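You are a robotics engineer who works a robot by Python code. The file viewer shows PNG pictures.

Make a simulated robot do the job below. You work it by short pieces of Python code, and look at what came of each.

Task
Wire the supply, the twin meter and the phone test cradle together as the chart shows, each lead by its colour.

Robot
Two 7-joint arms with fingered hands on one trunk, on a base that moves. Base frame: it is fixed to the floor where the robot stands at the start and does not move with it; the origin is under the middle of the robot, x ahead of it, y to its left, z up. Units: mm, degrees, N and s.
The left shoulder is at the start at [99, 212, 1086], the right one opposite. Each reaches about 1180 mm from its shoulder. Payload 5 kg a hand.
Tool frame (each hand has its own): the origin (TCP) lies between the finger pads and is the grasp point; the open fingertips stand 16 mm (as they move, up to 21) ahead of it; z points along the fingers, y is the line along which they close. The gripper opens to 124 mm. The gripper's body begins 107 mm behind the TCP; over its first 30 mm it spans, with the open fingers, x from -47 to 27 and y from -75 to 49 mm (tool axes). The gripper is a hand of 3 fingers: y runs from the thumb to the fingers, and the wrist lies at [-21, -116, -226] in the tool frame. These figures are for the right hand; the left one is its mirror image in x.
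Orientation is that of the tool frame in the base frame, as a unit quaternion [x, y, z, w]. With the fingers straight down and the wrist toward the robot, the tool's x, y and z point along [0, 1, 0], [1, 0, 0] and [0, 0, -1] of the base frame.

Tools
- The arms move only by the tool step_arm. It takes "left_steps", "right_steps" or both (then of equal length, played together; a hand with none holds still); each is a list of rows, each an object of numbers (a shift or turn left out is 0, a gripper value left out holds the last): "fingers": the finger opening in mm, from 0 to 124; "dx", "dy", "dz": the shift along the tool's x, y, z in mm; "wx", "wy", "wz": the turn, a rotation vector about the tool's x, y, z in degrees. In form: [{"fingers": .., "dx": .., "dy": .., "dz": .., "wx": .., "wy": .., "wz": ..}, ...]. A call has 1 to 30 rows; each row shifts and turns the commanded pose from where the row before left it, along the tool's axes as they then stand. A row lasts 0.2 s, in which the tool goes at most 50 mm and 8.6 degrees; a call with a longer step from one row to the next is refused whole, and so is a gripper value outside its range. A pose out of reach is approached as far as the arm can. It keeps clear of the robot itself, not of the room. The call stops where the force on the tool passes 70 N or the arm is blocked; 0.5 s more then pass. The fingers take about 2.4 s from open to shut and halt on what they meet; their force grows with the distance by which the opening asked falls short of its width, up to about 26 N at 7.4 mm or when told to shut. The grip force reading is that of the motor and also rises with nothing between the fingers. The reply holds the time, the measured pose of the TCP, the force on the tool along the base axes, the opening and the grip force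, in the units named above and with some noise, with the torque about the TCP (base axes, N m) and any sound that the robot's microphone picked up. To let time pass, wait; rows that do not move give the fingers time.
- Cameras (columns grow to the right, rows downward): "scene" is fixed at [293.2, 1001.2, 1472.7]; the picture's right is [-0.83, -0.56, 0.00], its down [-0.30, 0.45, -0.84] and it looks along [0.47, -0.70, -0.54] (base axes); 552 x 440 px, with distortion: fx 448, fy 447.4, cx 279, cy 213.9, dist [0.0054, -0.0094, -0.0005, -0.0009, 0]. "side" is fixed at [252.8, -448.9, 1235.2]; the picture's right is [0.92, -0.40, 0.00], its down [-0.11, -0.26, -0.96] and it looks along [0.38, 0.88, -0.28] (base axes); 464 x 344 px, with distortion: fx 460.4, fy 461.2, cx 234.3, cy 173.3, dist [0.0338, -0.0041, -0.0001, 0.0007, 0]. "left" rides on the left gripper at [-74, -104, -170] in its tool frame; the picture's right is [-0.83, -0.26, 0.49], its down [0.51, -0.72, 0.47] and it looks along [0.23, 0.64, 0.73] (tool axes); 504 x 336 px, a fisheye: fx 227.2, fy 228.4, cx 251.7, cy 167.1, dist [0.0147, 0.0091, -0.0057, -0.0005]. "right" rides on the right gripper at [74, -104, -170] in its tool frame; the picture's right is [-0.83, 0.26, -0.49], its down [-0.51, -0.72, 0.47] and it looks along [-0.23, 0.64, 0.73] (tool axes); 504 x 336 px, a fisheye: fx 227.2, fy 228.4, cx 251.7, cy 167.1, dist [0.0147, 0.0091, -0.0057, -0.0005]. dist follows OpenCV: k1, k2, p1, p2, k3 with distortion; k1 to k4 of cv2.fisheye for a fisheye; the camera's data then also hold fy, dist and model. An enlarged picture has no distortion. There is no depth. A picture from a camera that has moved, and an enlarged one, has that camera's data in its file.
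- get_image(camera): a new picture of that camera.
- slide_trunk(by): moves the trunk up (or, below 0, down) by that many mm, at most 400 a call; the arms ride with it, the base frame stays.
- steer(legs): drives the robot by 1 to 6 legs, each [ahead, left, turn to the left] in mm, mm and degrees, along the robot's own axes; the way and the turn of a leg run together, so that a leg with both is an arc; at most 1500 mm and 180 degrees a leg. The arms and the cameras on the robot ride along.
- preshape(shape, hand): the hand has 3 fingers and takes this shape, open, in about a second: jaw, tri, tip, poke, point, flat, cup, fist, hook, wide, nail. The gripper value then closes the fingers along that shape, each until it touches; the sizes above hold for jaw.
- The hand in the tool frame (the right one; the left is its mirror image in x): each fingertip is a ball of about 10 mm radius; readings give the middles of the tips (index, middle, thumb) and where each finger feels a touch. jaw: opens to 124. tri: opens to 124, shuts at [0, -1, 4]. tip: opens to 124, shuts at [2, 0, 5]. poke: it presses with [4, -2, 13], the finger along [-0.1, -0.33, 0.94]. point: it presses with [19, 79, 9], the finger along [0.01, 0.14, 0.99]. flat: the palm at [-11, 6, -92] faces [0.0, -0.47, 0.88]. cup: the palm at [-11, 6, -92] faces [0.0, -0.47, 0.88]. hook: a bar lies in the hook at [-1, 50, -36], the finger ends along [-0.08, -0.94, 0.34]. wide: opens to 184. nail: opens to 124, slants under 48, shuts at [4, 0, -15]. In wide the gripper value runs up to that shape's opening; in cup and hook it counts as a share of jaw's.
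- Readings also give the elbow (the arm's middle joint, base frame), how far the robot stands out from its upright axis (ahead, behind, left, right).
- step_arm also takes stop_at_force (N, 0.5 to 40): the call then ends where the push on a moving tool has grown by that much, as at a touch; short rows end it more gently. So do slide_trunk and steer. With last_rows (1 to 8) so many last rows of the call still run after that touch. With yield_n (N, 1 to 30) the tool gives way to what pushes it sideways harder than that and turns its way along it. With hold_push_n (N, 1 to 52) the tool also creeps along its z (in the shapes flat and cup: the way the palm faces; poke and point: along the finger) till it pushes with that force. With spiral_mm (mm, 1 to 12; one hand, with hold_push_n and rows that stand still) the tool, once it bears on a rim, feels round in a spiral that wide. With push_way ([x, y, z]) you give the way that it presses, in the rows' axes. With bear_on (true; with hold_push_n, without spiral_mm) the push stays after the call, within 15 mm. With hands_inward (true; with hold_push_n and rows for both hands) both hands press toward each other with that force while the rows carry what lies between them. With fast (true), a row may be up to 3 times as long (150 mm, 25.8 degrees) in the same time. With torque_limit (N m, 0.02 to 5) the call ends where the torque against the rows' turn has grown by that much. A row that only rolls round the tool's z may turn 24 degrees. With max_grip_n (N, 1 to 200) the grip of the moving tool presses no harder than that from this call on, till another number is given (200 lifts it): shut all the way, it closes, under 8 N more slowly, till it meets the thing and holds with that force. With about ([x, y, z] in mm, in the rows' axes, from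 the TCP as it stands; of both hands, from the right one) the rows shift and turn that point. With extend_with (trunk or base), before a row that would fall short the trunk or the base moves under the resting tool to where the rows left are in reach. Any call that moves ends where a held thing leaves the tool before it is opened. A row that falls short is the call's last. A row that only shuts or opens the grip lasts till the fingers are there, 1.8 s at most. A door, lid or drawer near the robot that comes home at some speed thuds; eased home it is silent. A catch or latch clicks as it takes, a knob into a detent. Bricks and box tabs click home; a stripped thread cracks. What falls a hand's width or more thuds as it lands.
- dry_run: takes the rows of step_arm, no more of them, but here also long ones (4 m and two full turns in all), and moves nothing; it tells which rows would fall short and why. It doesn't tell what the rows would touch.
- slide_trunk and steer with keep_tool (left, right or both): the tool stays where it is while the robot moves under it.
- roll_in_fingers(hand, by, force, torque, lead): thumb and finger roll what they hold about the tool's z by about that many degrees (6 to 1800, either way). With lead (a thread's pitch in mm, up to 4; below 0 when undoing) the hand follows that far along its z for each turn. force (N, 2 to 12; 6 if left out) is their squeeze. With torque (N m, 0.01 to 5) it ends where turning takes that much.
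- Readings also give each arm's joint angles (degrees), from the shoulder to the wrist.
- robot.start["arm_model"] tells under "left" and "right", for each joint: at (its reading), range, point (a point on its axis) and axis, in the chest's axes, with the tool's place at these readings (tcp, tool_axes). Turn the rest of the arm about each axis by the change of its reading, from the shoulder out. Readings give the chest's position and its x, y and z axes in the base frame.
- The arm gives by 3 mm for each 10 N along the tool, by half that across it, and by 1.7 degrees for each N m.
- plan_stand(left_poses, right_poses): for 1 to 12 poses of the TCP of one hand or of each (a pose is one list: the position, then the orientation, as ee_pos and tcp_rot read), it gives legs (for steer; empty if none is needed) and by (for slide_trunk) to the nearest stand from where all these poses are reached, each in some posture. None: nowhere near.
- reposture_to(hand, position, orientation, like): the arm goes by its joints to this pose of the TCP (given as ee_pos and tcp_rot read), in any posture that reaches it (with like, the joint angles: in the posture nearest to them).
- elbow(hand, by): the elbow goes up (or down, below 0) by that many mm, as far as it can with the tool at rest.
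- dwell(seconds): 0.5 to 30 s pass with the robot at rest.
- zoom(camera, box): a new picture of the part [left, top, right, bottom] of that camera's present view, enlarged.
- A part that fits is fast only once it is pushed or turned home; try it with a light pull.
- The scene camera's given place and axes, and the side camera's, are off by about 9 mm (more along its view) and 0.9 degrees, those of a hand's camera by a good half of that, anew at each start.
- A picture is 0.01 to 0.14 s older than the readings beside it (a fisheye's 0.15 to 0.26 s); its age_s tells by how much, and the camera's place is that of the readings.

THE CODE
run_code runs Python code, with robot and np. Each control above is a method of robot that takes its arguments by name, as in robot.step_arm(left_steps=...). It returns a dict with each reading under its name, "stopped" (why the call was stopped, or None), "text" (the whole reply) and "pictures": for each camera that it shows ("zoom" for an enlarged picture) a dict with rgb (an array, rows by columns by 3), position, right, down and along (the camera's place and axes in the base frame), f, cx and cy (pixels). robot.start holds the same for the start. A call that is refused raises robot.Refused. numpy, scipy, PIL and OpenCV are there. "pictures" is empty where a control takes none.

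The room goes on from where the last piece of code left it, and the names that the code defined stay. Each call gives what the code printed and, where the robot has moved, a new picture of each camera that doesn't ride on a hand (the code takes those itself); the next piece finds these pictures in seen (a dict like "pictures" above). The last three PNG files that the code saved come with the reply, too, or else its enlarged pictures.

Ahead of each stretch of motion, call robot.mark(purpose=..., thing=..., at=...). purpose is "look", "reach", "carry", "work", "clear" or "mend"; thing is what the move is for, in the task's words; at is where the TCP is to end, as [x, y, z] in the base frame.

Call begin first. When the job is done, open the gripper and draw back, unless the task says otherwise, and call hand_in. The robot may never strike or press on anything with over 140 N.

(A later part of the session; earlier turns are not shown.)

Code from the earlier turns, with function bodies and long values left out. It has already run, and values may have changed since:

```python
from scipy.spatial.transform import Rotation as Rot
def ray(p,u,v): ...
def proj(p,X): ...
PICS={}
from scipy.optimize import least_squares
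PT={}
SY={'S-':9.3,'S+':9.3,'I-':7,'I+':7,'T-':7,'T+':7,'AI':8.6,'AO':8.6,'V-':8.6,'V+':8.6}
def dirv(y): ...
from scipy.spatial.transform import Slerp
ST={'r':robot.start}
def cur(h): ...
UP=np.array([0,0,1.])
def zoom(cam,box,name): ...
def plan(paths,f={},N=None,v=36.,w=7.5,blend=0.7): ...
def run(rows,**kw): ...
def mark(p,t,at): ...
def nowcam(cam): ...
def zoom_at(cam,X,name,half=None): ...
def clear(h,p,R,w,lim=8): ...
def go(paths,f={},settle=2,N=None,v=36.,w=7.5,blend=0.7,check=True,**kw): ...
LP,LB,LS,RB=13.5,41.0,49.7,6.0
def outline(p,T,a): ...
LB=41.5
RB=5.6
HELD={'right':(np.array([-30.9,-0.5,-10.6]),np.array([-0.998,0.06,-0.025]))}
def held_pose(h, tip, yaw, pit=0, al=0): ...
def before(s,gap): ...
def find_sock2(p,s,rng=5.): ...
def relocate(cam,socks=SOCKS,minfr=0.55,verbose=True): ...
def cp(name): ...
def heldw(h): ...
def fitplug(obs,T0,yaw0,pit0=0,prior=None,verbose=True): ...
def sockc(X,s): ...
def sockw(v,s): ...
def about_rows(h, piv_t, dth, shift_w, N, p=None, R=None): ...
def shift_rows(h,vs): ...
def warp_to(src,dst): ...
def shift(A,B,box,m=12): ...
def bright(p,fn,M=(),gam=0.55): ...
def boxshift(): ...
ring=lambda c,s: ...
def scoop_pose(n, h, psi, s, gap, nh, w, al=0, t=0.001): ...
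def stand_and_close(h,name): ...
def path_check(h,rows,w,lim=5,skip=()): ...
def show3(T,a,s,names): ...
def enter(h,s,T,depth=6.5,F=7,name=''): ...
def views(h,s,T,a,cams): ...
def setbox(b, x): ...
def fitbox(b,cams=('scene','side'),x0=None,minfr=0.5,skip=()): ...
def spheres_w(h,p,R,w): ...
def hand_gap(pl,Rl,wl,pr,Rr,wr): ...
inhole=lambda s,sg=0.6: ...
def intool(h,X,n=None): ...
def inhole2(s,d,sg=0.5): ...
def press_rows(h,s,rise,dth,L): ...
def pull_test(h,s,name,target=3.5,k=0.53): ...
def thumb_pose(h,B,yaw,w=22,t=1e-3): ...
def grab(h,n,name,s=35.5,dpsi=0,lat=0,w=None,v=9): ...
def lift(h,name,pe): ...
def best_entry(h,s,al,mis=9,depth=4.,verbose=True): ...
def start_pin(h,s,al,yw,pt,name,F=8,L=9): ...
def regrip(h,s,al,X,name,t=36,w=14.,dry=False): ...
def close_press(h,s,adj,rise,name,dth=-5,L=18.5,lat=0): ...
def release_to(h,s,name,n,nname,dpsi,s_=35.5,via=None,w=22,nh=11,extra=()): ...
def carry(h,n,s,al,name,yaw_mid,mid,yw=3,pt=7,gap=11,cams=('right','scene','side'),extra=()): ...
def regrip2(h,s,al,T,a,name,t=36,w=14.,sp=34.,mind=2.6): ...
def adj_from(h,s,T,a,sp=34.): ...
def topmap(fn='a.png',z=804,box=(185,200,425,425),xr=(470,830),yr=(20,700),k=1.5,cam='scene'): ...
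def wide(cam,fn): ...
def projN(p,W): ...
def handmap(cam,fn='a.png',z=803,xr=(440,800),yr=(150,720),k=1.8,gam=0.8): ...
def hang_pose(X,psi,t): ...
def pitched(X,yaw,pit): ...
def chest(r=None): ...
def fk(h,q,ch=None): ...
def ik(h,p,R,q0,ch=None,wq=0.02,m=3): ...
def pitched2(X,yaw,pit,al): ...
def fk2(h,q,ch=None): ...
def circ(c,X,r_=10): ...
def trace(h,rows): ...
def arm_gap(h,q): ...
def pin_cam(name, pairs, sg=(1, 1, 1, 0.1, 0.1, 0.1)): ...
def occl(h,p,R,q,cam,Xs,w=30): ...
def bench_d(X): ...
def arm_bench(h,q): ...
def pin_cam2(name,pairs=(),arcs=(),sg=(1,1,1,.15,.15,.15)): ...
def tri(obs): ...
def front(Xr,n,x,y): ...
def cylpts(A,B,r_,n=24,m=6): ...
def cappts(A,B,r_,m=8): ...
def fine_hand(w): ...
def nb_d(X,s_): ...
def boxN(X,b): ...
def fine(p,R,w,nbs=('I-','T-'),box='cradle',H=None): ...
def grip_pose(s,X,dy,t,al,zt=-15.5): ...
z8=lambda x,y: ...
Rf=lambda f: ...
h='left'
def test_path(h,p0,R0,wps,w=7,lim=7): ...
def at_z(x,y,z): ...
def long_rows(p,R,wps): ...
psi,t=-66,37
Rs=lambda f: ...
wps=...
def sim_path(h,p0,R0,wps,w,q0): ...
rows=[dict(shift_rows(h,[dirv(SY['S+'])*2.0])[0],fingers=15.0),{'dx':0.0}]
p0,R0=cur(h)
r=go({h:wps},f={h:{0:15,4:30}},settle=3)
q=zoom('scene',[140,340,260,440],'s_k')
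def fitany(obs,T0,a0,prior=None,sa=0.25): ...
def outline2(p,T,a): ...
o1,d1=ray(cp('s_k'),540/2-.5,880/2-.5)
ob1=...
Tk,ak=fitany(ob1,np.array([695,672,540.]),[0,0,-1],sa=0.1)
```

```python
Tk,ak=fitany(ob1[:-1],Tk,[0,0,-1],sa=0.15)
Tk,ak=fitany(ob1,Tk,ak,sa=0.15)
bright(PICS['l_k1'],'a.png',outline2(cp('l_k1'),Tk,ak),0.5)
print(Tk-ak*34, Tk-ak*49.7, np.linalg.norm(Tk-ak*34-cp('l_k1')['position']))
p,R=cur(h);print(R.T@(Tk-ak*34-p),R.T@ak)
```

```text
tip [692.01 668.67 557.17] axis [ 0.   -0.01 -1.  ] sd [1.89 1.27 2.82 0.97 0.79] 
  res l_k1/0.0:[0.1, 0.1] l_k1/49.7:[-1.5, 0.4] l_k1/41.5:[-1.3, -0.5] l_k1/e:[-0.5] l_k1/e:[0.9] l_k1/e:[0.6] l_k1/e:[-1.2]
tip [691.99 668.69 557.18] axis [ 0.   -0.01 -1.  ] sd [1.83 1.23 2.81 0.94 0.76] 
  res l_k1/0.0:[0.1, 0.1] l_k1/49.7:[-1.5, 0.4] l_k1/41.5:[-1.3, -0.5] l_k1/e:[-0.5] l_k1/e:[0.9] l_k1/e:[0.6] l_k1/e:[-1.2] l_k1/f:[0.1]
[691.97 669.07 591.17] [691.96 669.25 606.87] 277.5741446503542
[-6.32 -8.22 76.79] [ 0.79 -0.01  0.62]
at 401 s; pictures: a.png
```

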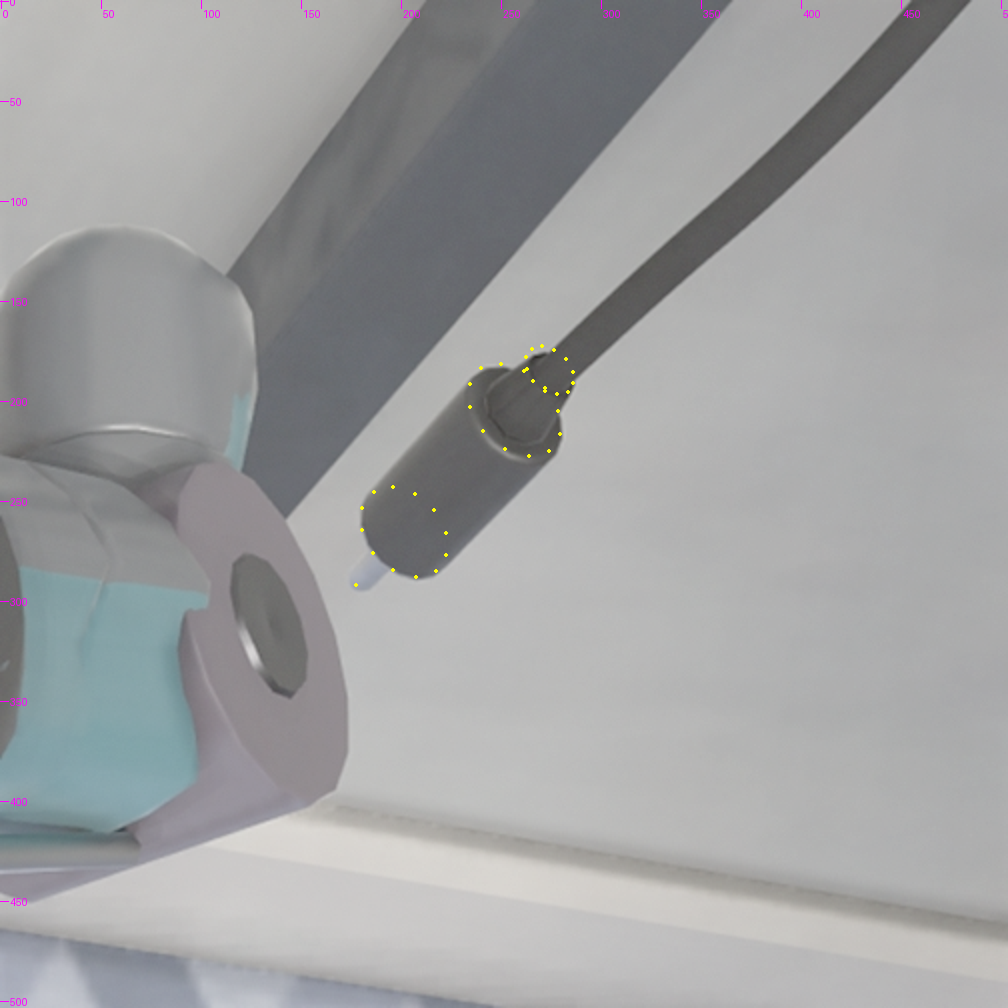

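```python
G=np.array([-4.7,-1.2,-15.8]);Xk=Tk-ak*34
p,R=cur(h);_,Rg=hang_pose(Xk,psi,t);pg=Xk-Rg@G
mark('reach','black lead: free plug',pg)
r=go({h:[(pg-Rg[:,2]*35,Rg,24),(pg,Rg,14)]},settle=3)
relocate('left',socks=['S-'])
q=zoom_at('left',Xk,'l_m',46);bright(q,'a.png',outline2(cp('l_m'),Tk,ak),0.5)
q=zoom('scene',[140,340,260,440],'s_k');bright(q,'b.png')
```

```text
t 403.4 stopped None
  left [698.9, 661.3, 577.3] F [-0.1, -0.1, -0.2] T [0.03, 0.0, 0.01] w 29.3 g 0.1 [[-3.6, 25.1, -14.3], [13.3, -3.9, -56.5], [-3.6, -24.3, -15.7]]
   ['left_mean force: [0.2, -0.27, -0.01]', 'right_mean force: [0.25, 0.24, -0.32]', "left joints allow a turn about the tool's z of: [50.0, -140.0]"]
left [] -> [0. 0. 0. 0. 0. 0.] res None
at 403 s; pictures: scene, side, a.png, b.png
```

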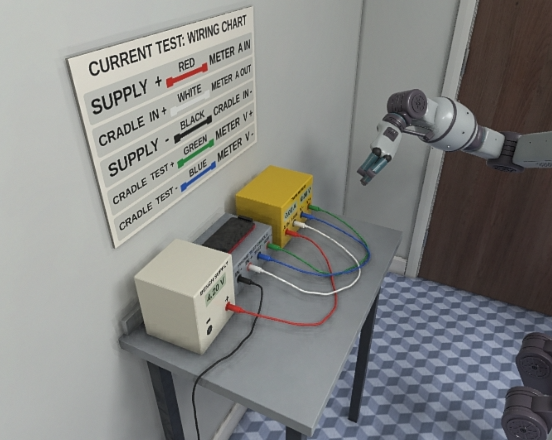

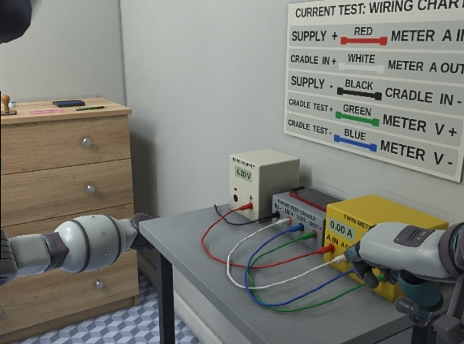

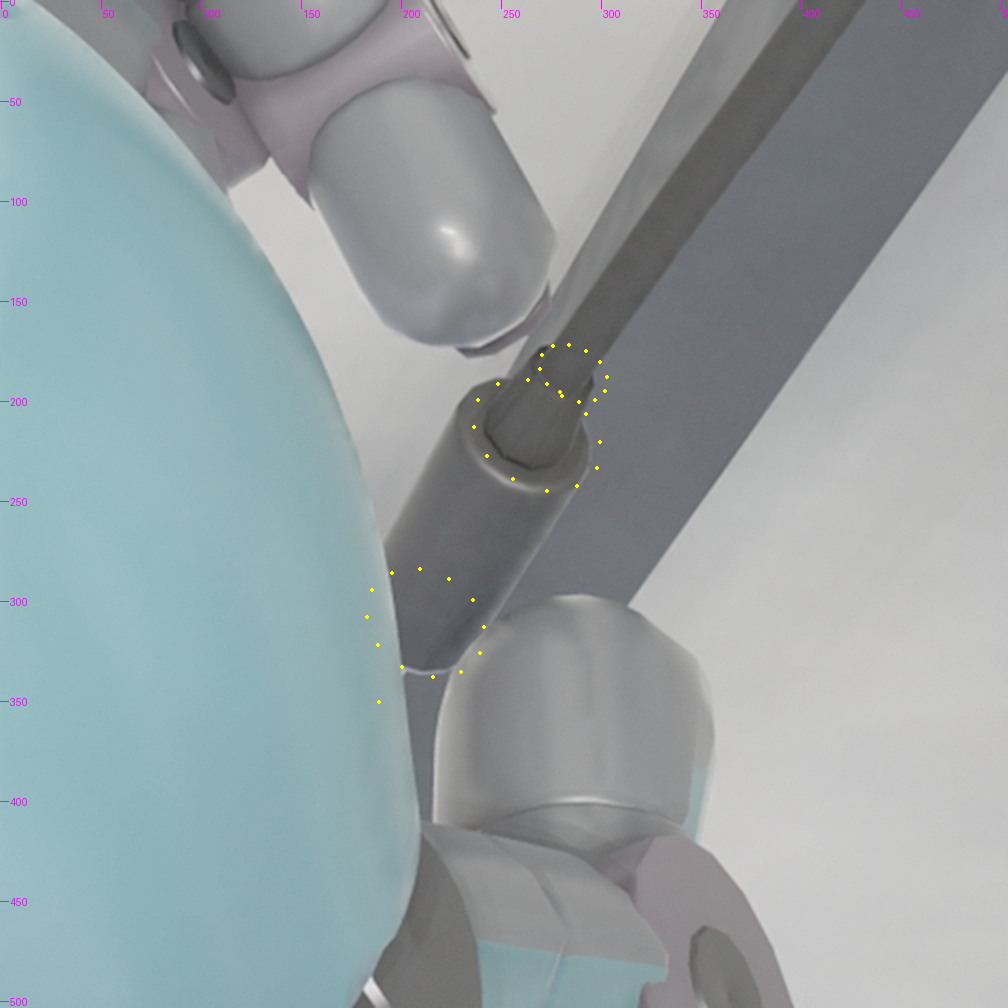

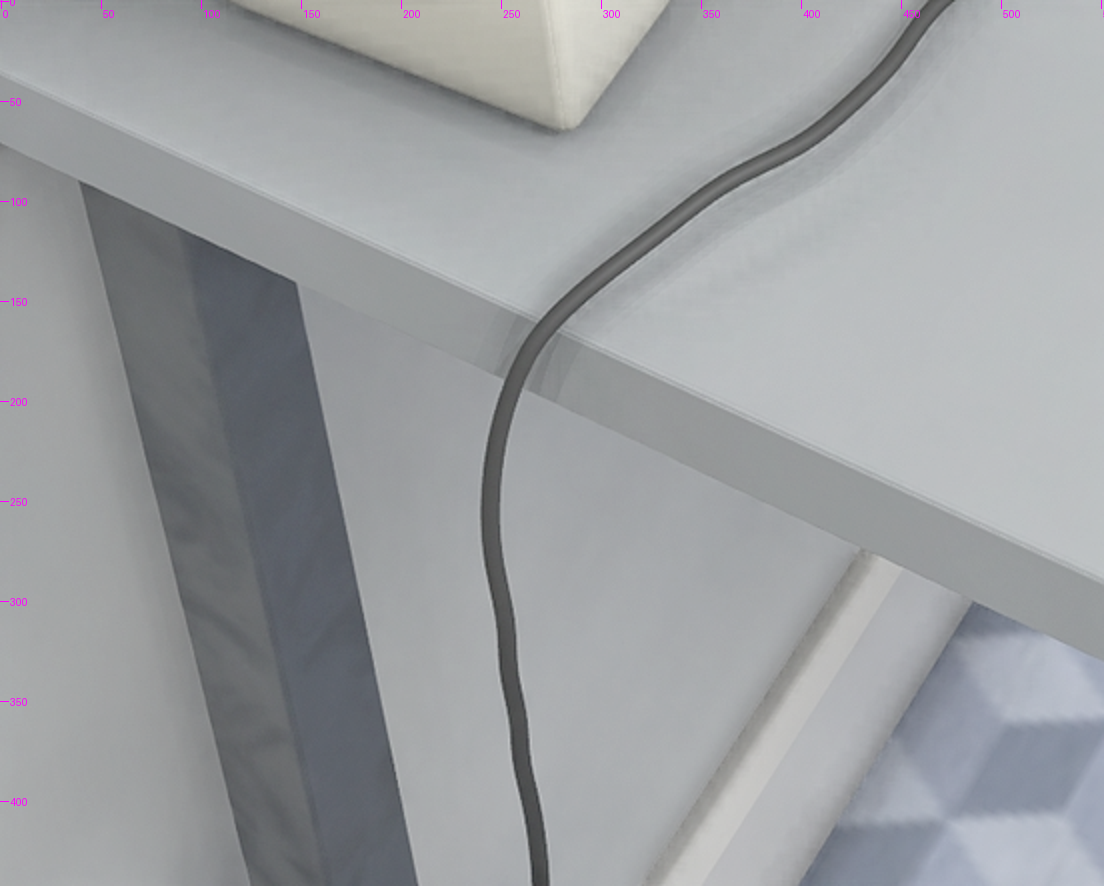

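```python
ob2=[('l_m',49.7,562,372,0.3),('l_m',41.5,523,432,0.3),('l_m','e',420,482,0.15),('l_m','e',445,433,0.15),('l_m','e',520,577,0.15),('l_m','e',565,504,0.15),('l_m','f',425,671)]
T1_,a1_=fitany(ob2,Tk,ak,sa=0.03)
Tk2,ak2=fitany(ob1+ob2,Tk,ak,sa=0.1)
p,R=cur(h)
for TT,aa in((T1_,a1_),(Tk2,ak2)): print('in tool',R.T@(TT-aa*34-p),R.T@aa,'delta',R.T@(TT-aa*34-p)-G)
bright(PICS['l_m'],'a.png',outline2(cp('l_m'),Tk2,ak2),0.5)
```

```text
tip [689.72 669.98 560.5 ] axis [ 0.03 -0.02 -1.  ] sd [1.3  0.57 1.84 0.79 0.96] 
  res l_m/49.7:[-0.4, -0.1] l_m/41.5:[0.7, -0.3] l_m/e:[-0.2] l_m/e:[0.5] l_m/e:[0.3] l_m/e:[0.4] l_m/f:[-0.5]
tip [690.1  669.75 560.27] axis [ 0.02 -0.03 -1.  ] sd [0.39 0.3  0.38 0.51 0.51] 
  res l_k1/0.0:[0.2, -0.2] l_k1/49.7:[-1.5, 1.4] l_k1/41.5:[-1.3, 0.3] l_k1/e:[-1.0] l_k1/e:[0.2] l_k1/e:[0.0] l_k1/e:[-1.8] l_k1/f:[-0.5] l_m/49.7:[-0.5, -0.7] l_m/41.5:[0.6, -0.9] l_m/e:[0.1] l_m/e:[0.6] l_m/e:[0.1] l_m/e:[0.5] l_m/f:[0.0]
in tool [ -6.06  -5.31 -20.54] [0.78 0.02 0.63] delta [-1.36 -4.11 -4.74]
in tool [ -6.05  -4.95 -20.16] [0.78 0.01 0.63] delta [-1.35 -3.75 -4.36]
at 403 s; pictures: a.png
```

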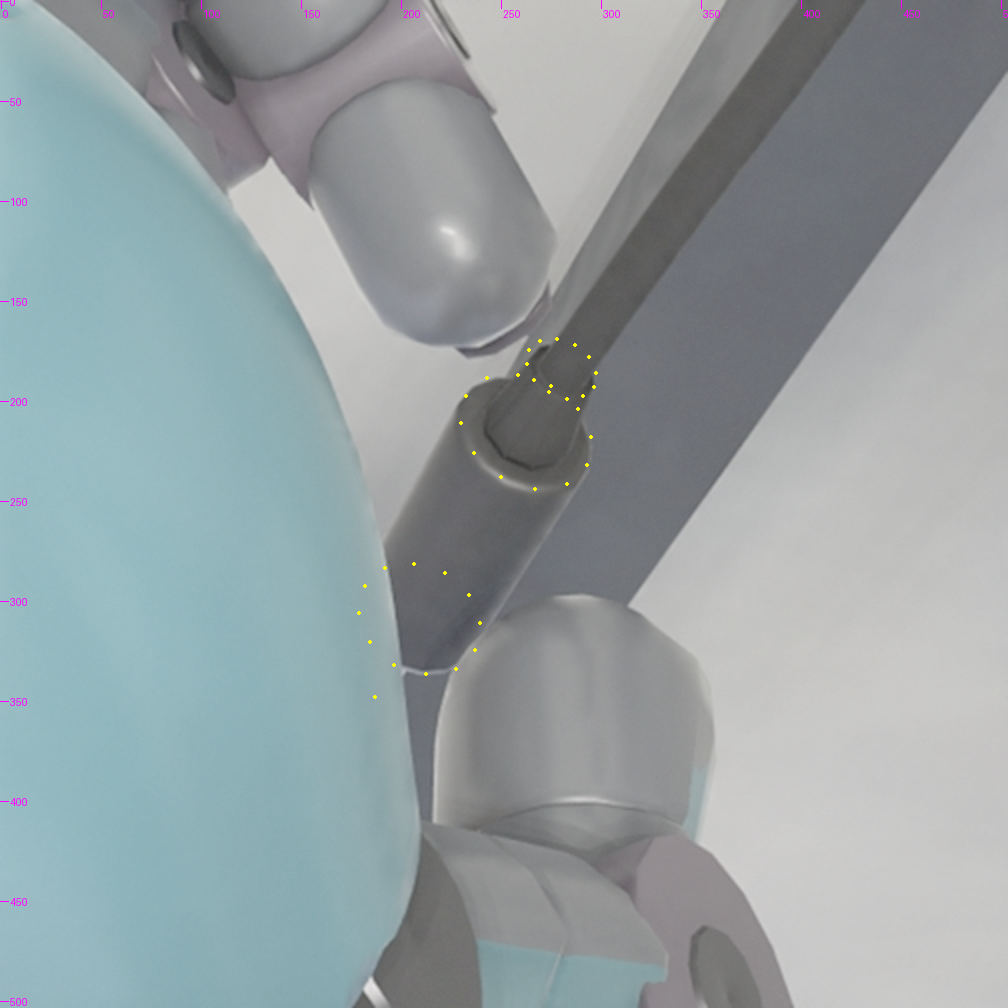

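```python
Tk,ak=Tk2,ak2
p,R=cur(h);d=R.T@(Tk-ak*34.5-p)-G;print(d)
mark('reach','black lead: free plug',p+R@d)
r=run({h+'_steps':[dict(dx=float(d[0]/2),dy=float(d[1]/2),dz=float(d[2]/2),fingers=17.0),dict(dx=float(d[0]/2),dy=float(d[1]/2),dz=float(d[2]/2))]+[{'dx':0.0}]*3})
q=zoom_at('left',Tk-ak*34,'l_m2',46);bright(q,'a.png',outline2(cp('l_m2'),Tk,ak),0.5)
p,R=cur(h);print(R.T@(Tk-ak*34.5-p)-G)
```

```text
[-1.74 -3.76 -4.67]
t 404.6 stopped None
  left [693.8, 661.4, 581.8] F [-0.2, 0.4, 0.2] T [-0.01, 0.0, -0.04] w 16.9 g 0.1 [[-4.9, 17.1, -14.6], [13.3, -3.9, -56.5], [-2.5, -19.0, -17.3]]
   ['left_mean force: [-0.33, 0.02, -0.3]', 'right_mean force: [0.26, -0.23, 0.06]', "left joints allow a turn about the tool's z of: [50.0, -140.0]"]
[ 0.54  0.86 -0.24]
at 405 s; pictures: scene, side, a.png
```

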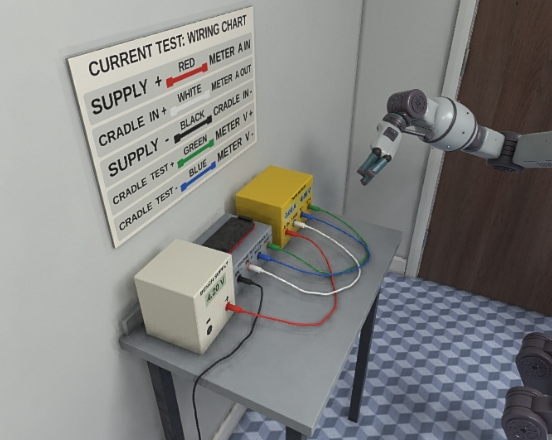

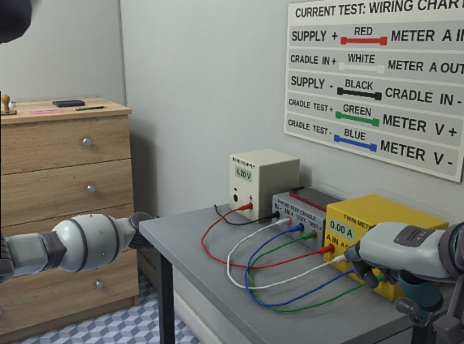

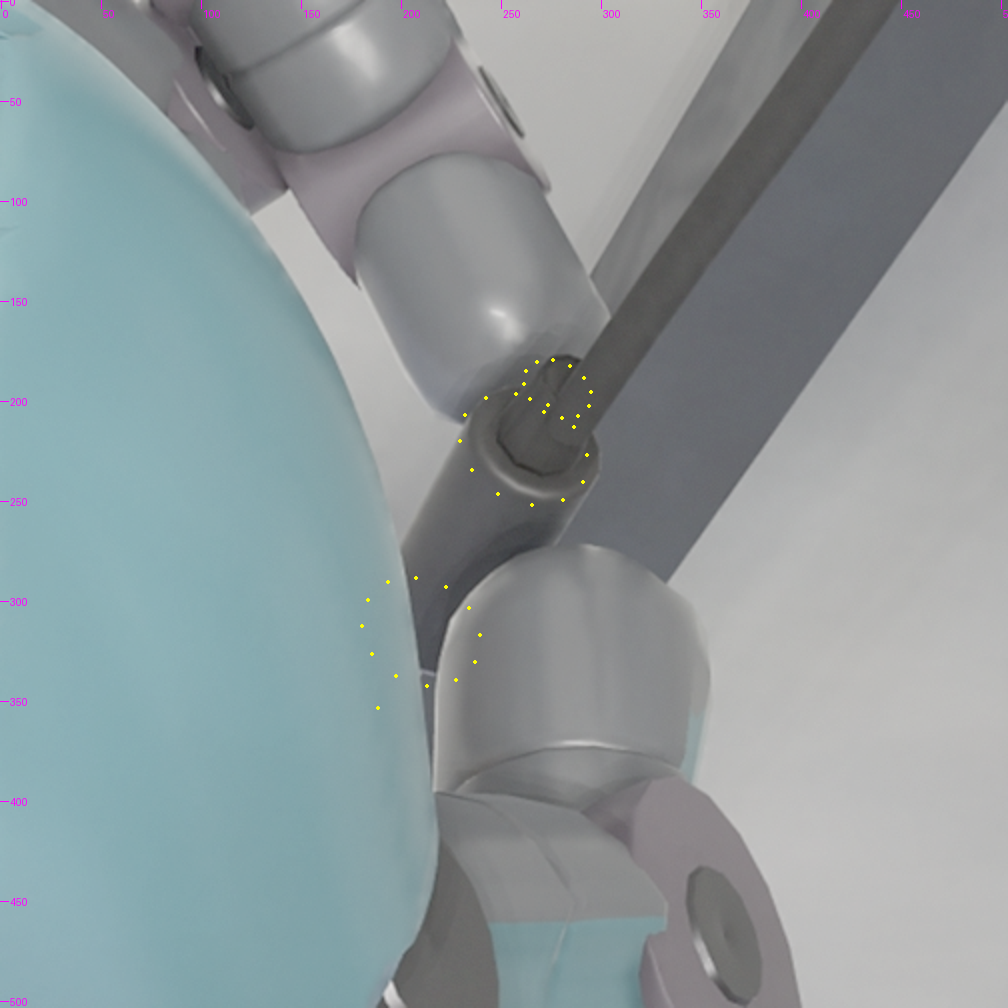

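```python
ob3=[('l_m2',49.7,568,379,0.3),('l_m2',41.5,535,437,0.3),('l_m2','e',425,503,0.15),('l_m2','e',460,433,0.15),('l_m2','e',575,513,0.15),('l_m2','e',560,540,0.15),('l_m2','f',428,673)]
T3,a3=fitany(ob3,Tk,ak,sa=0.02,prior=lambda T,a:(T-Tk)/1.2)
p,R=cur(h);print('delta',R.T@(T3-a3*34.5-p)-G,R.T@a3)
dd=R.T@(T3-a3*34.5-p)-G;at=R.T@a3;print('across',dd-at*(dd@at))
```

```text
tip [689.89 669.02 562.04] axis [ 0.02 -0.03 -1.  ] sd [0.65 0.4  0.87 0.67 0.73] 
  res l_m2/49.7:[0.4, -0.2] l_m2/41.5:[0.7, 0.5] l_m2/e:[0.9] l_m2/e:[1.4] l_m2/e:[1.2] l_m2/e:[1.7] l_m2/f:[-0.2]
delta [-1.08  0.42 -1.02] [0.77 0.01 0.63]
across [ 0.06  0.44 -0.08]
at 405 s; pictures: none, as the robot has not moved
```

```python
r=run({h+'_steps':[{'fingers':0.0},{'dx':0.0},{'dx':0.0}]},max_grip_n=20)
q=zoom_at('left',Tk-ak*34,'l_m3',46);bright(q,'a.png',outline2(cp('l_m3'),T3,a3),0.5)
```

```text
t 407.3 stopped None
  left [693.8, 661.3, 581.7] F [0.3, 0.9, -1.1] T [0.02, 0.0, -0.02] w 6.3 g 20.0 [[-5.9, 12.0, -15.2], [12.8, -4.8, -67.9], [-3.6, -12.8, -18.1]]
   ['left_mean force: [0.11, 0.17, -0.07]', 'left_touch: [[-3.9, 6.3, -17.4], -, [-2.7, -5.3, -18.0]]', 'right_mean force: [-0.08, -0.05, 0.1]', "left joints allow a turn about the tool's z of: [50.0, -140.0]"]
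at 407 s; pictures: scene, side, a.png
```

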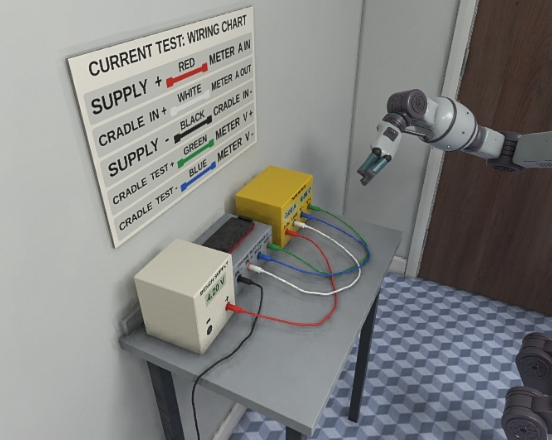

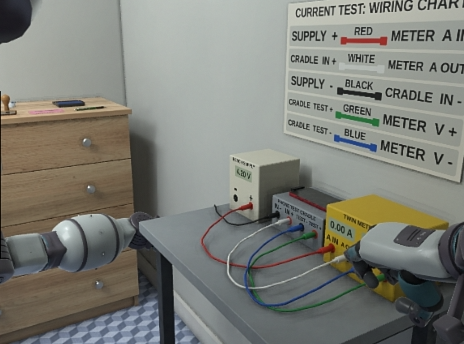

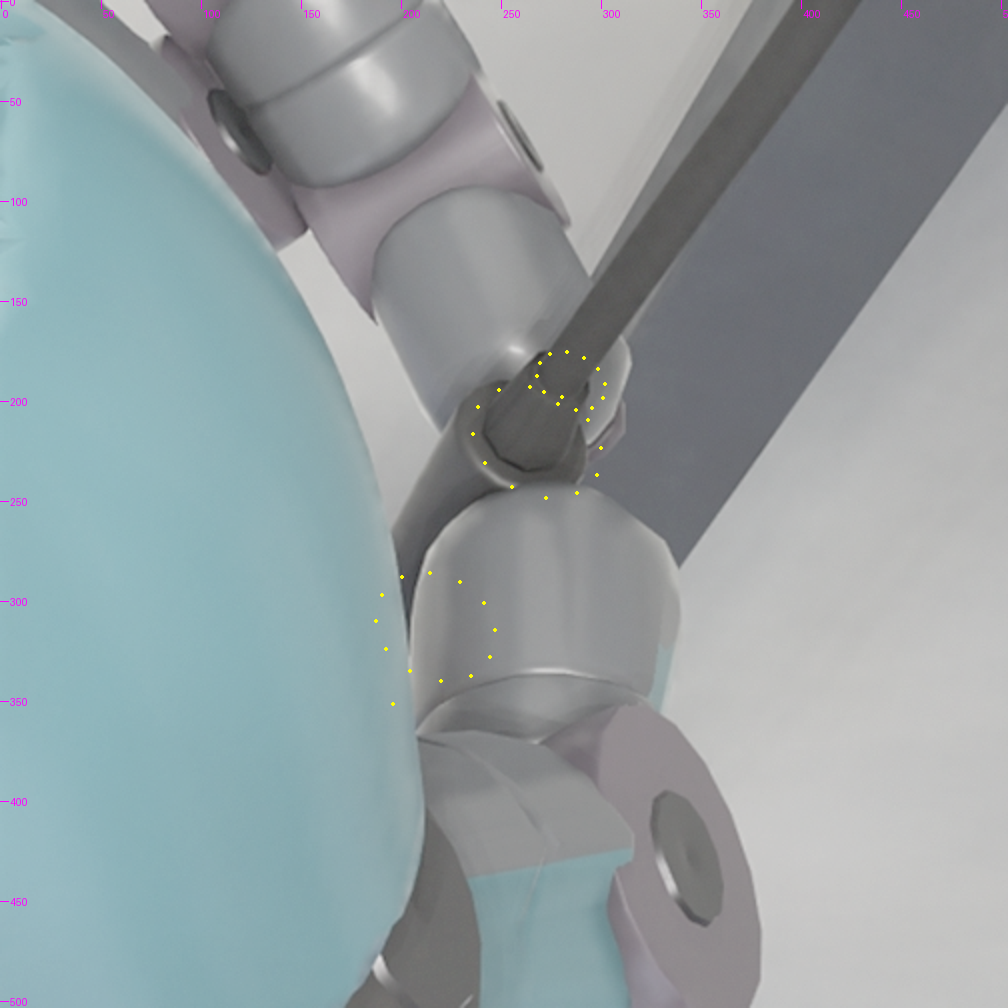

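```python
s='S-'
ob4=[('l_m3',49.7,556,377,0.3),('l_m3',41.5,521,434,0.3),('l_m3','e',410,497,0.15),('l_m3','e',445,431,0.15)]
p,R=cur(h)
tc=np.mean([c for c in r[h+'_touch'][::2]],0);print(tc)
T4,a4=fitany(ob4,T3,a3,sa=0.02,prior=lambda T,a:np.r_[(T-T3)/2.0,((R.T@(T-a*34-p))[1]-0.0)/0.6])
HELD[h]=(R.T@(T4-p),R.T@a4);print(HELD[h],HELD[h][0]-HELD[h][1]*34)
for al in(-20,-10,0,10,20,30):
    o=[]
    for g in(12,-3,-13.5):
        p_,R_=held_pose(h,before(s,g),SY[s],0,al);o.append(fine(p_,R_,7,nbs=('S+',),box='supply')[:2])
    print(al,o,clear(h,p_,R_,7,8)[:2])
```

```text
[ -3.3   0.5 -17.7]
tip [690.14 670.93 561.97] axis [ 0.03 -0.03 -1.  ] sd [0.86 0.43 0.77 0.75 0.97] 
  res l_m3/49.7:[-0.7, -0.3] l_m3/41.5:[0.0, 0.3] l_m3/e:[0.3] l_m3/e:[0.1]
(array([21.96,  0.66,  3.59]), array([0.78, 0.02, 0.63])) [ -4.51  -0.02 -17.73]
-20 [[(1.0, 'iprox', 'S+'), (1.6, 'PIP', 'S+')], [(1.0, 'PIP', 'S+'), (1.0, 'iprox', 'S+')], [(-1.3, 'PIP', 'S+'), (-0.1, 'iprox', 'S+')]] [(-0.9, 'pip', 'rL'), (4.3, 'mpip', 'supply')]
-10 [[(5.0, 'iprox', 'S+'), (5.1, 'PIP', 'S+')], [(3.7, 'iprox', 'S+'), (4.1, 'PIP', 'S+')], [(2.2, 'iprox', 'S+'), (3.5, 'mPIP', 'supply')]] [(3.8, 'pip', 'rL'), (4.3, 'mpip', 'supply')]
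0 [[(11.7, 'PIP', 'S+'), (13.0, 'iprox', 'S+')], [(9.9, 'PIP', 'S+'), (11.3, 'iprox', 'S+')], [(3.5, 'mPIP', 'supply'), (6.8, 'mprox', 'supply')]] [(4.3, 'mpip', 'supply'), (7.6, 'mdip', 'supply')]
10 [[(20.5, 'PIP', 'S+'), (21.3, 'imid', 'S+')], [(14.0, 'mPIP', 'supply'), (17.3, 'mprox', 'supply')], [(3.5, 'mPIP', 'supply'), (6.8, 'mprox', 'supply')]] [(4.3, 'mpip', 'supply'), (7.6, 'mdip', 'supply')]
20 [[(25.7, 'DIP', 'S+'), (27.1, 'imid', 'S+')], [(14.0, 'mPIP', 'supply'), (17.3, 'mprox', 'supply')], [(3.5, 'mPIP', 'supply'), (6.8, 'mprox', 'supply')]] [(4.3, 'mpip', 'supply'), (7.6, 'mdip', 'supply')]
30 [[(28.8, 'DIP', 'S+'), (29.0, 'mPIP', 'supply')], [(14.0, 'mPIP', 'supply'), (17.3, 'mprox', 'supply')], [(3.5, 'mPIP', 'supply'), (6.8, 'mprox', 'supply')]] [(4.3, 'mpip', 'supply'), (7.6, 'mdip', 'supply')]
at 407 s; pictures: none, as the robot has not moved
```

```python
def vis(Xp,cam,p_,R_,w=7):
    o=nowcam(cam)['position'];d=o-Xp;d/=np.linalg.norm(d);m=99
    S=[np.c_[p_+P[:,:3]@R_.T,P[:,3]] for P in fine_hand(w).values()]+[np.array([[*(p_+R_@np.array(c)),r_] for c,r_ in (((0,10,-110),38),((5,-25,-110),32),((10,-40,-150),36),((21,-116,-226),50),((15,-75,-185),36))])]
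    S=np.vstack(S);D=S[:,:3]-Xp;t_=np.clip(D@d,0,None);return round(float((np.linalg.norm(D-t_[:,None]*d,axis=1)-S[:,3]).min()),1)
for al in(-10,0,10,15,20,30):
    p_,R_=held_pose(h,before(s,12),SY[s],0,al)
    print(al,{cam:[vis(before(s,g),cam,p_,R_) for g in(0,12,26,60)] for cam in('side','right','scene')})
al=15
pe,Re=held_pose(h,before(s,12),SY[s],0,al);pb,Rb=held_pose(h,before(s,34)+UP*5,SY[s],0,al)
p0,R0=cur(h);sl=Slerp([0,1],Rot.from_matrix([R0,Re]));Rs=lambda f:sl(f).as_matrix();Tt,at=HELD[h]
def wp(tip,f,v): R_=Rs(f);return (np.array(tip,float)-R_@Tt,R_,v)
wk=[wp([680,715,610],0.10,22),wp([655,765,725],0.35,36),wp([615,745,850],0.68,38),wp([590,650,890],0.9,36),wp([615,565,872],1,30),(pb,Rb,24),(pe,Re,12)]
rearI=PT['I-']-dirv(SY['I-'])*36.2
for w_ in wk:
    a_=w_[1]@at;T_=w_[0]+w_[1]@Tt;print(T_.round(0),'heading',round(np.degrees(np.arctan2(a_[1],a_[0]))),'pitch',round(np.degrees(np.arcsin(a_[2]))),'span',round(np.linalg.norm(T_-a_*49.7-rearI)))
sim_path(h,p0,R0,wk,7,ST['r']['left_joint angles'])
rows=plan({h:wk});print(len(rows['left_steps']),robot.dry_run(**rows)['text'])
```

```text
-10 {'side': [3.5, -2.8, -2.6, 2.1], 'right': [19.2, 11.8, 4.2, -3.5], 'scene': [24.1, 15.4, 6.8, -1.1]}
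0 {'side': [9.7, 3.2, -4.0, 6.7], 'right': [22.2, 12.3, 1.8, 2.3], 'scene': [11.0, 3.5, -5.2, -25.4]}
10 {'side': [12.6, 4.2, -5.7, 11.5], 'right': [20.8, 10.1, 0.1, 7.6], 'scene': [13.1, 5.8, -2.5, -21.0]}
15 {'side': [11.1, 2.1, -6.3, 12.5], 'right': [20.8, 10.1, -0.1, 9.3], 'scene': [22.3, 13.1, 3.0, -22.9]}
20 {'side': [10.2, 0.7, -7.2, 12.4], 'right': [21.3, 10.9, 1.0, 9.8], 'scene': [22.5, 12.2, 0.5, -25.7]}
30 {'side': [10.8, 2.2, -6.1, 12.3], 'right': [23.4, 14.0, 4.3, 10.2], 'scene': [22.1, 11.7, 0.1, -15.8]}
[680. 715. 610.] heading 39 pitch -80 span 341
[655. 765. 725.] heading 39 pitch -56 span 343
[615. 745. 850.] heading 27 pitch -26 span 337
[590. 650. 890.] heading 16 pitch -7 span 286
[615. 565. 872.] heading 9 pitch 0 span 211
[688. 570. 845.] heading 9 pitch 0 span 163
[709. 574. 840.] heading 9 pitch 0 span 155
0 [694. 661. 582.] [ 35.  50.  11.  67. 108. -49.  -9.] 0.0 arm 97 202.5 hand-bench 53 81 
1 [692. 667. 588.] [ 35.  50.  12.  66. 108. -50. -10.] 0.0 arm 100 207.3 hand-bench 56 84 
2 [688. 679. 602.] [ 35.  51.  13.  66. 109. -52. -14.] 0.0 arm 107 218.8 hand-bench 64 92 
3 [684. 693. 617.] [ 35.  52.  15.  65. 110. -54. -18.] 0.0 arm 116 231.8 hand-bench 76 104 
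4 [678. 705. 637.] [ 35.  53.  16.  65. 111. -57. -23.] 0.0 arm 125 245.2 hand-bench 88 116 
5 [670. 717. 662.] [ 35.  54.  19.  66. 112. -59. -29.] 0.0 arm 137 258.7 hand-bench 99 127 
6 [662. 728. 688.] [ 35.  55.  21.  66. 112. -62. -35.] 0.0 arm 148 272.1 hand-bench 99 141 
7 [654. 738. 715.] [ 34.  57.  23.  66. 113. -65. -41.] 0.0 arm 160 285.2 hand-bench 96 158 
8 [646. 745. 739.] [ 34.  58.  26.  67. 114. -68. -46.] 0.0 arm 172 295.2 hand-bench 97 173 
9 [637. 744. 761.] [ 32.  58.  29.  70. 114. -70. -51.] 0.0 arm 181 299.2 hand-bench 93 180 
10 [628. 741. 781.] [ 31.  58.  32.  72. 114. -72. -56.] 0.0 arm 188 301.7 hand-bench 89 187 
11 [619. 738. 802.] [ 30.  59.  34.  75. 114. -74. -60.] 0.0 arm 197 303.9 hand-bench 89 197 
12 [610. 734. 823.] [ 29.  59.  37.  77. 113. -76. -65.] 0.0 arm 205 306.2 hand-bench 93 208 
13 [602. 729. 842.] [ 28.  59.  40.  79. 113. -79. -69.] 0.0 arm 213 308.5 hand-bench 99 218 
14 [593. 713. 856.] [ 26.  58.  42.  84. 113. -80. -73.] 0.0 arm 213 303.8 hand-bench 94 217 
15 [586. 689. 865.] [ 25.  56.  44.  89. 112. -81. -77.] 0.0 arm 209 294.4 hand-bench 86 210 
16 [579. 664. 874.] [ 24.  55.  46.  94. 111. -82. -80.] 0.0 arm 206 286.0 hand-bench 82 205 
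17 [575. 639. 879.] [ 23.  54.  46.  98. 110. -82. -83.] 0.0 arm 200 275.2 hand-bench 78 196 []
18 [580. 613. 875.] [ 23.  53.  45. 102. 108. -81. -85.] 0.0 arm 186 256.4 hand-bench 70 178 []
19 [588. 586. 868.] [ 24.  52.  43. 105. 107. -79. -87.] 0.0 arm 169 235.6 hand-bench 62 157 []
20 [600. 565. 861.] [ 24.  52.  40. 107. 105. -78. -89.] 0.0 arm 153 216.2 hand-bench 55 139 []
21 [618. 561. 853.] [ 26.  52.  37. 106. 105. -76. -90.] 0.0 arm 139 195.6 hand-bench 48 123 []
22 [640. 562. 845.] [ 29.  53.  33. 103. 104. -75. -91.] 0.0 arm 125 174.8 hand-bench 40 111 []
23 [661. 564. 837.] [ 32.  54.  29. 100. 104. -74. -92.] 0.0 arm 112 155.3 hand-bench 32 102 []
24 [676. 566. 833.] [ 35.  54.  26.  98. 104. -73. -93.] 0.0 arm 103 141.4 hand-bench 27 98 []
25 [686. 567. 830.] [ 37.  55.  24.  97. 104. -73. -93.] 0.0 arm 97 132.7 hand-bench 25 96 []
26 [691. 568. 829.] [ 37.  55.  24.  96. 104. -73. -94.] 0.0 arm 95 129.3 hand-bench 24 95 []
26 every row is in reach
left fingertips at the last pose, as now bent (base frame): [[680.0, 556.0, 840.0], [656.0, 582.0, 888.0], [676.0, 581.0, 838.0]]
at 407 s; pictures: scene, side
```

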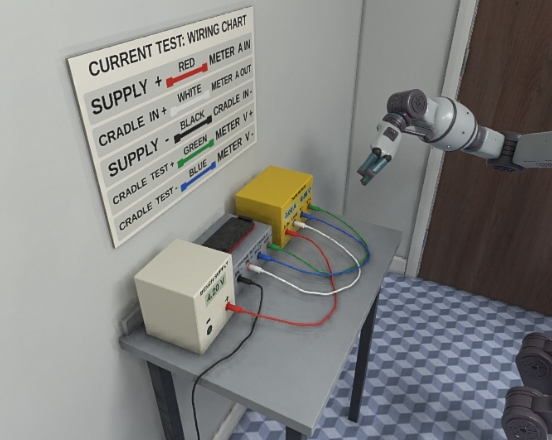

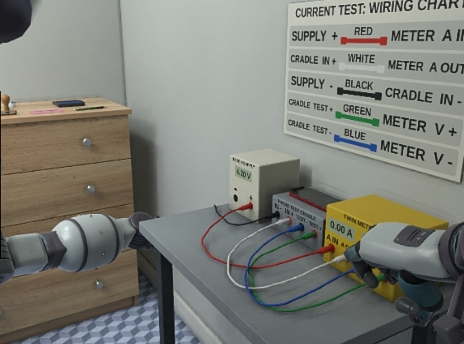

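```python
mark('carry','black lead to SUPPLY -',pe)
r=go({h:wk},settle=3)
T,a=heldw(h); print(sockc(T,s),a,r['left_joint angles'])
views(h,s,T,a,('left','scene','side'))
```

```text
t 413.2 stopped None
  left [691.1, 569.9, 829.6] F [-0.1, 0.7, -0.6] T [0.01, -0.01, -0.05] w 6.3 g 20.2 [[-5.9, 12.0, -15.2], [12.4, -2.7, -71.1], [-3.6, -12.8, -18.1]]
   ['left_mean force: [0.15, -0.16, 0.03]', 'left_touch: [[-3.2, 5.7, -17.0], -, [-3.6, -4.8, -17.9]]', 'right_mean force: [-0.14, -0.2, 0.18]', "left joints allow a turn about the tool's z of: [120.0, -360.0]"]
[-11.3    1.87   0.42] [ 0.99  0.16 -0.  ] [36.5, 55.7, 23.0, 95.9, 104.9, -71.8, -94.0]
left [] -> [0. 0. 0. 0. 0. 0.] res None
at 413 s; pictures: scene, side, a.png, b.png, c.png
```

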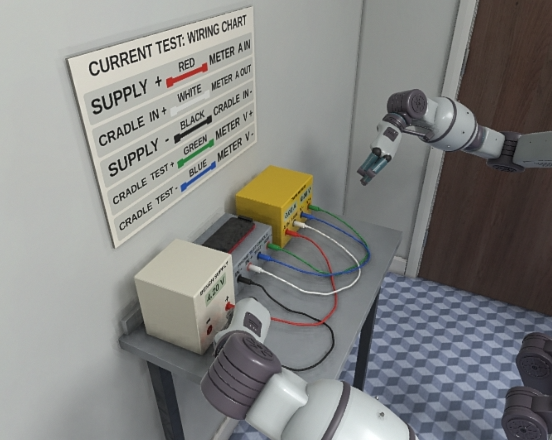

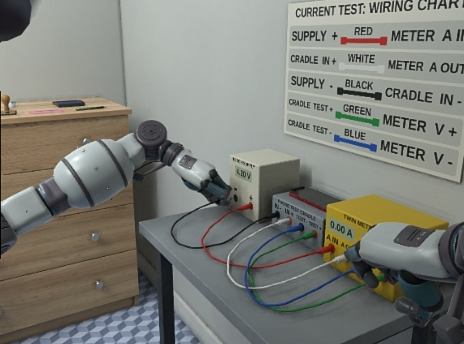

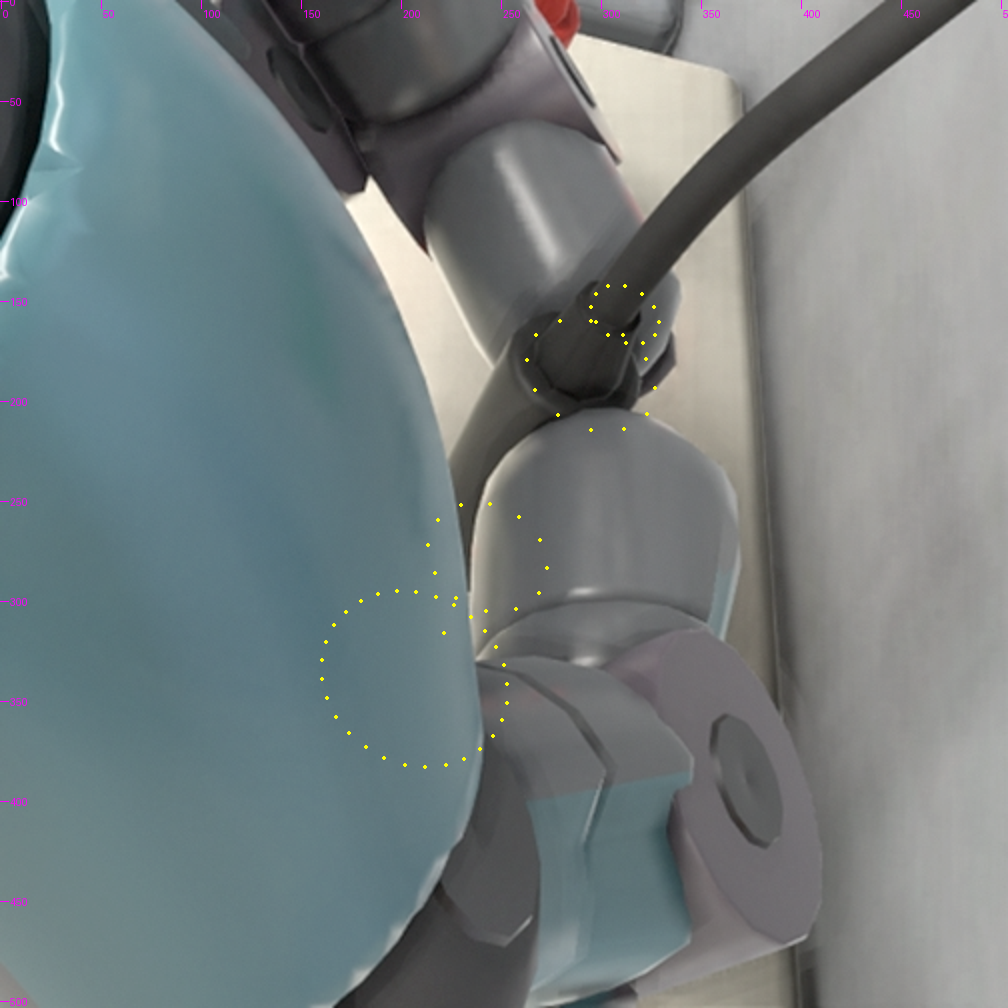

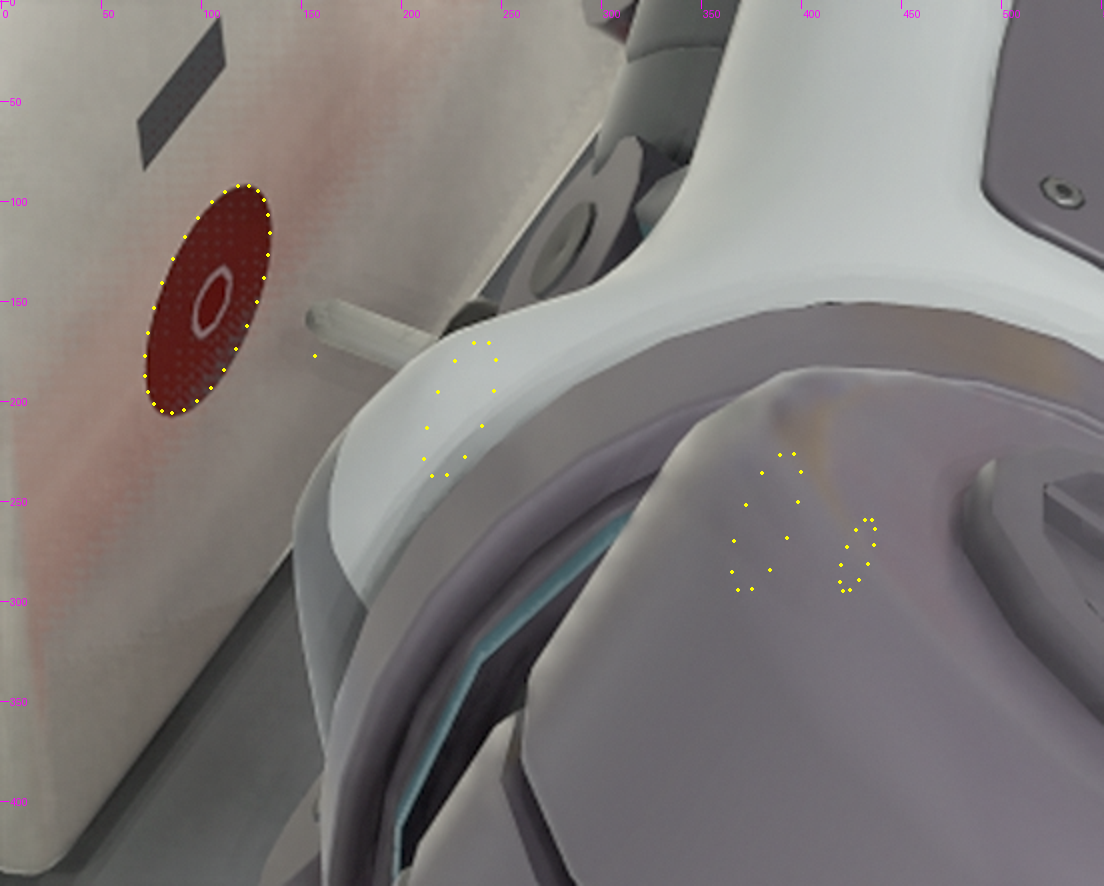

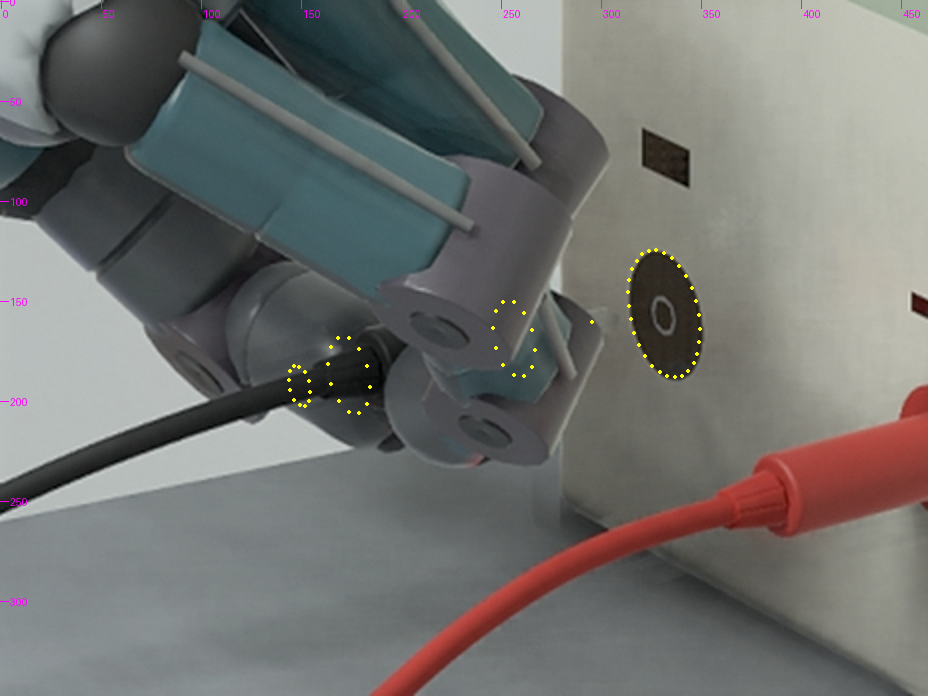

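```python
q=zoom_at('side',before(s,14),'d_n',12);
im=np.asarray(q['rgb']).astype(float);lo,hi=np.percentile(im,[35,99]);q2=dict(q);q2['rgb']=np.clip((im-lo)/(hi-lo)*255,0,255).astype('u1');bright(q2,'a.png',[proj(cp('d_n'),T)],1.0)
q=zoom_at('right',T-a*15,'r_m',18); bright(q,'b.png',outline(cp('r_m'),T,a)+ring(cp('r_m'),s)+ring(cp('r_m'),'S+'),0.6)
```

```text
at 413 s; pictures: a.png, b.png
```

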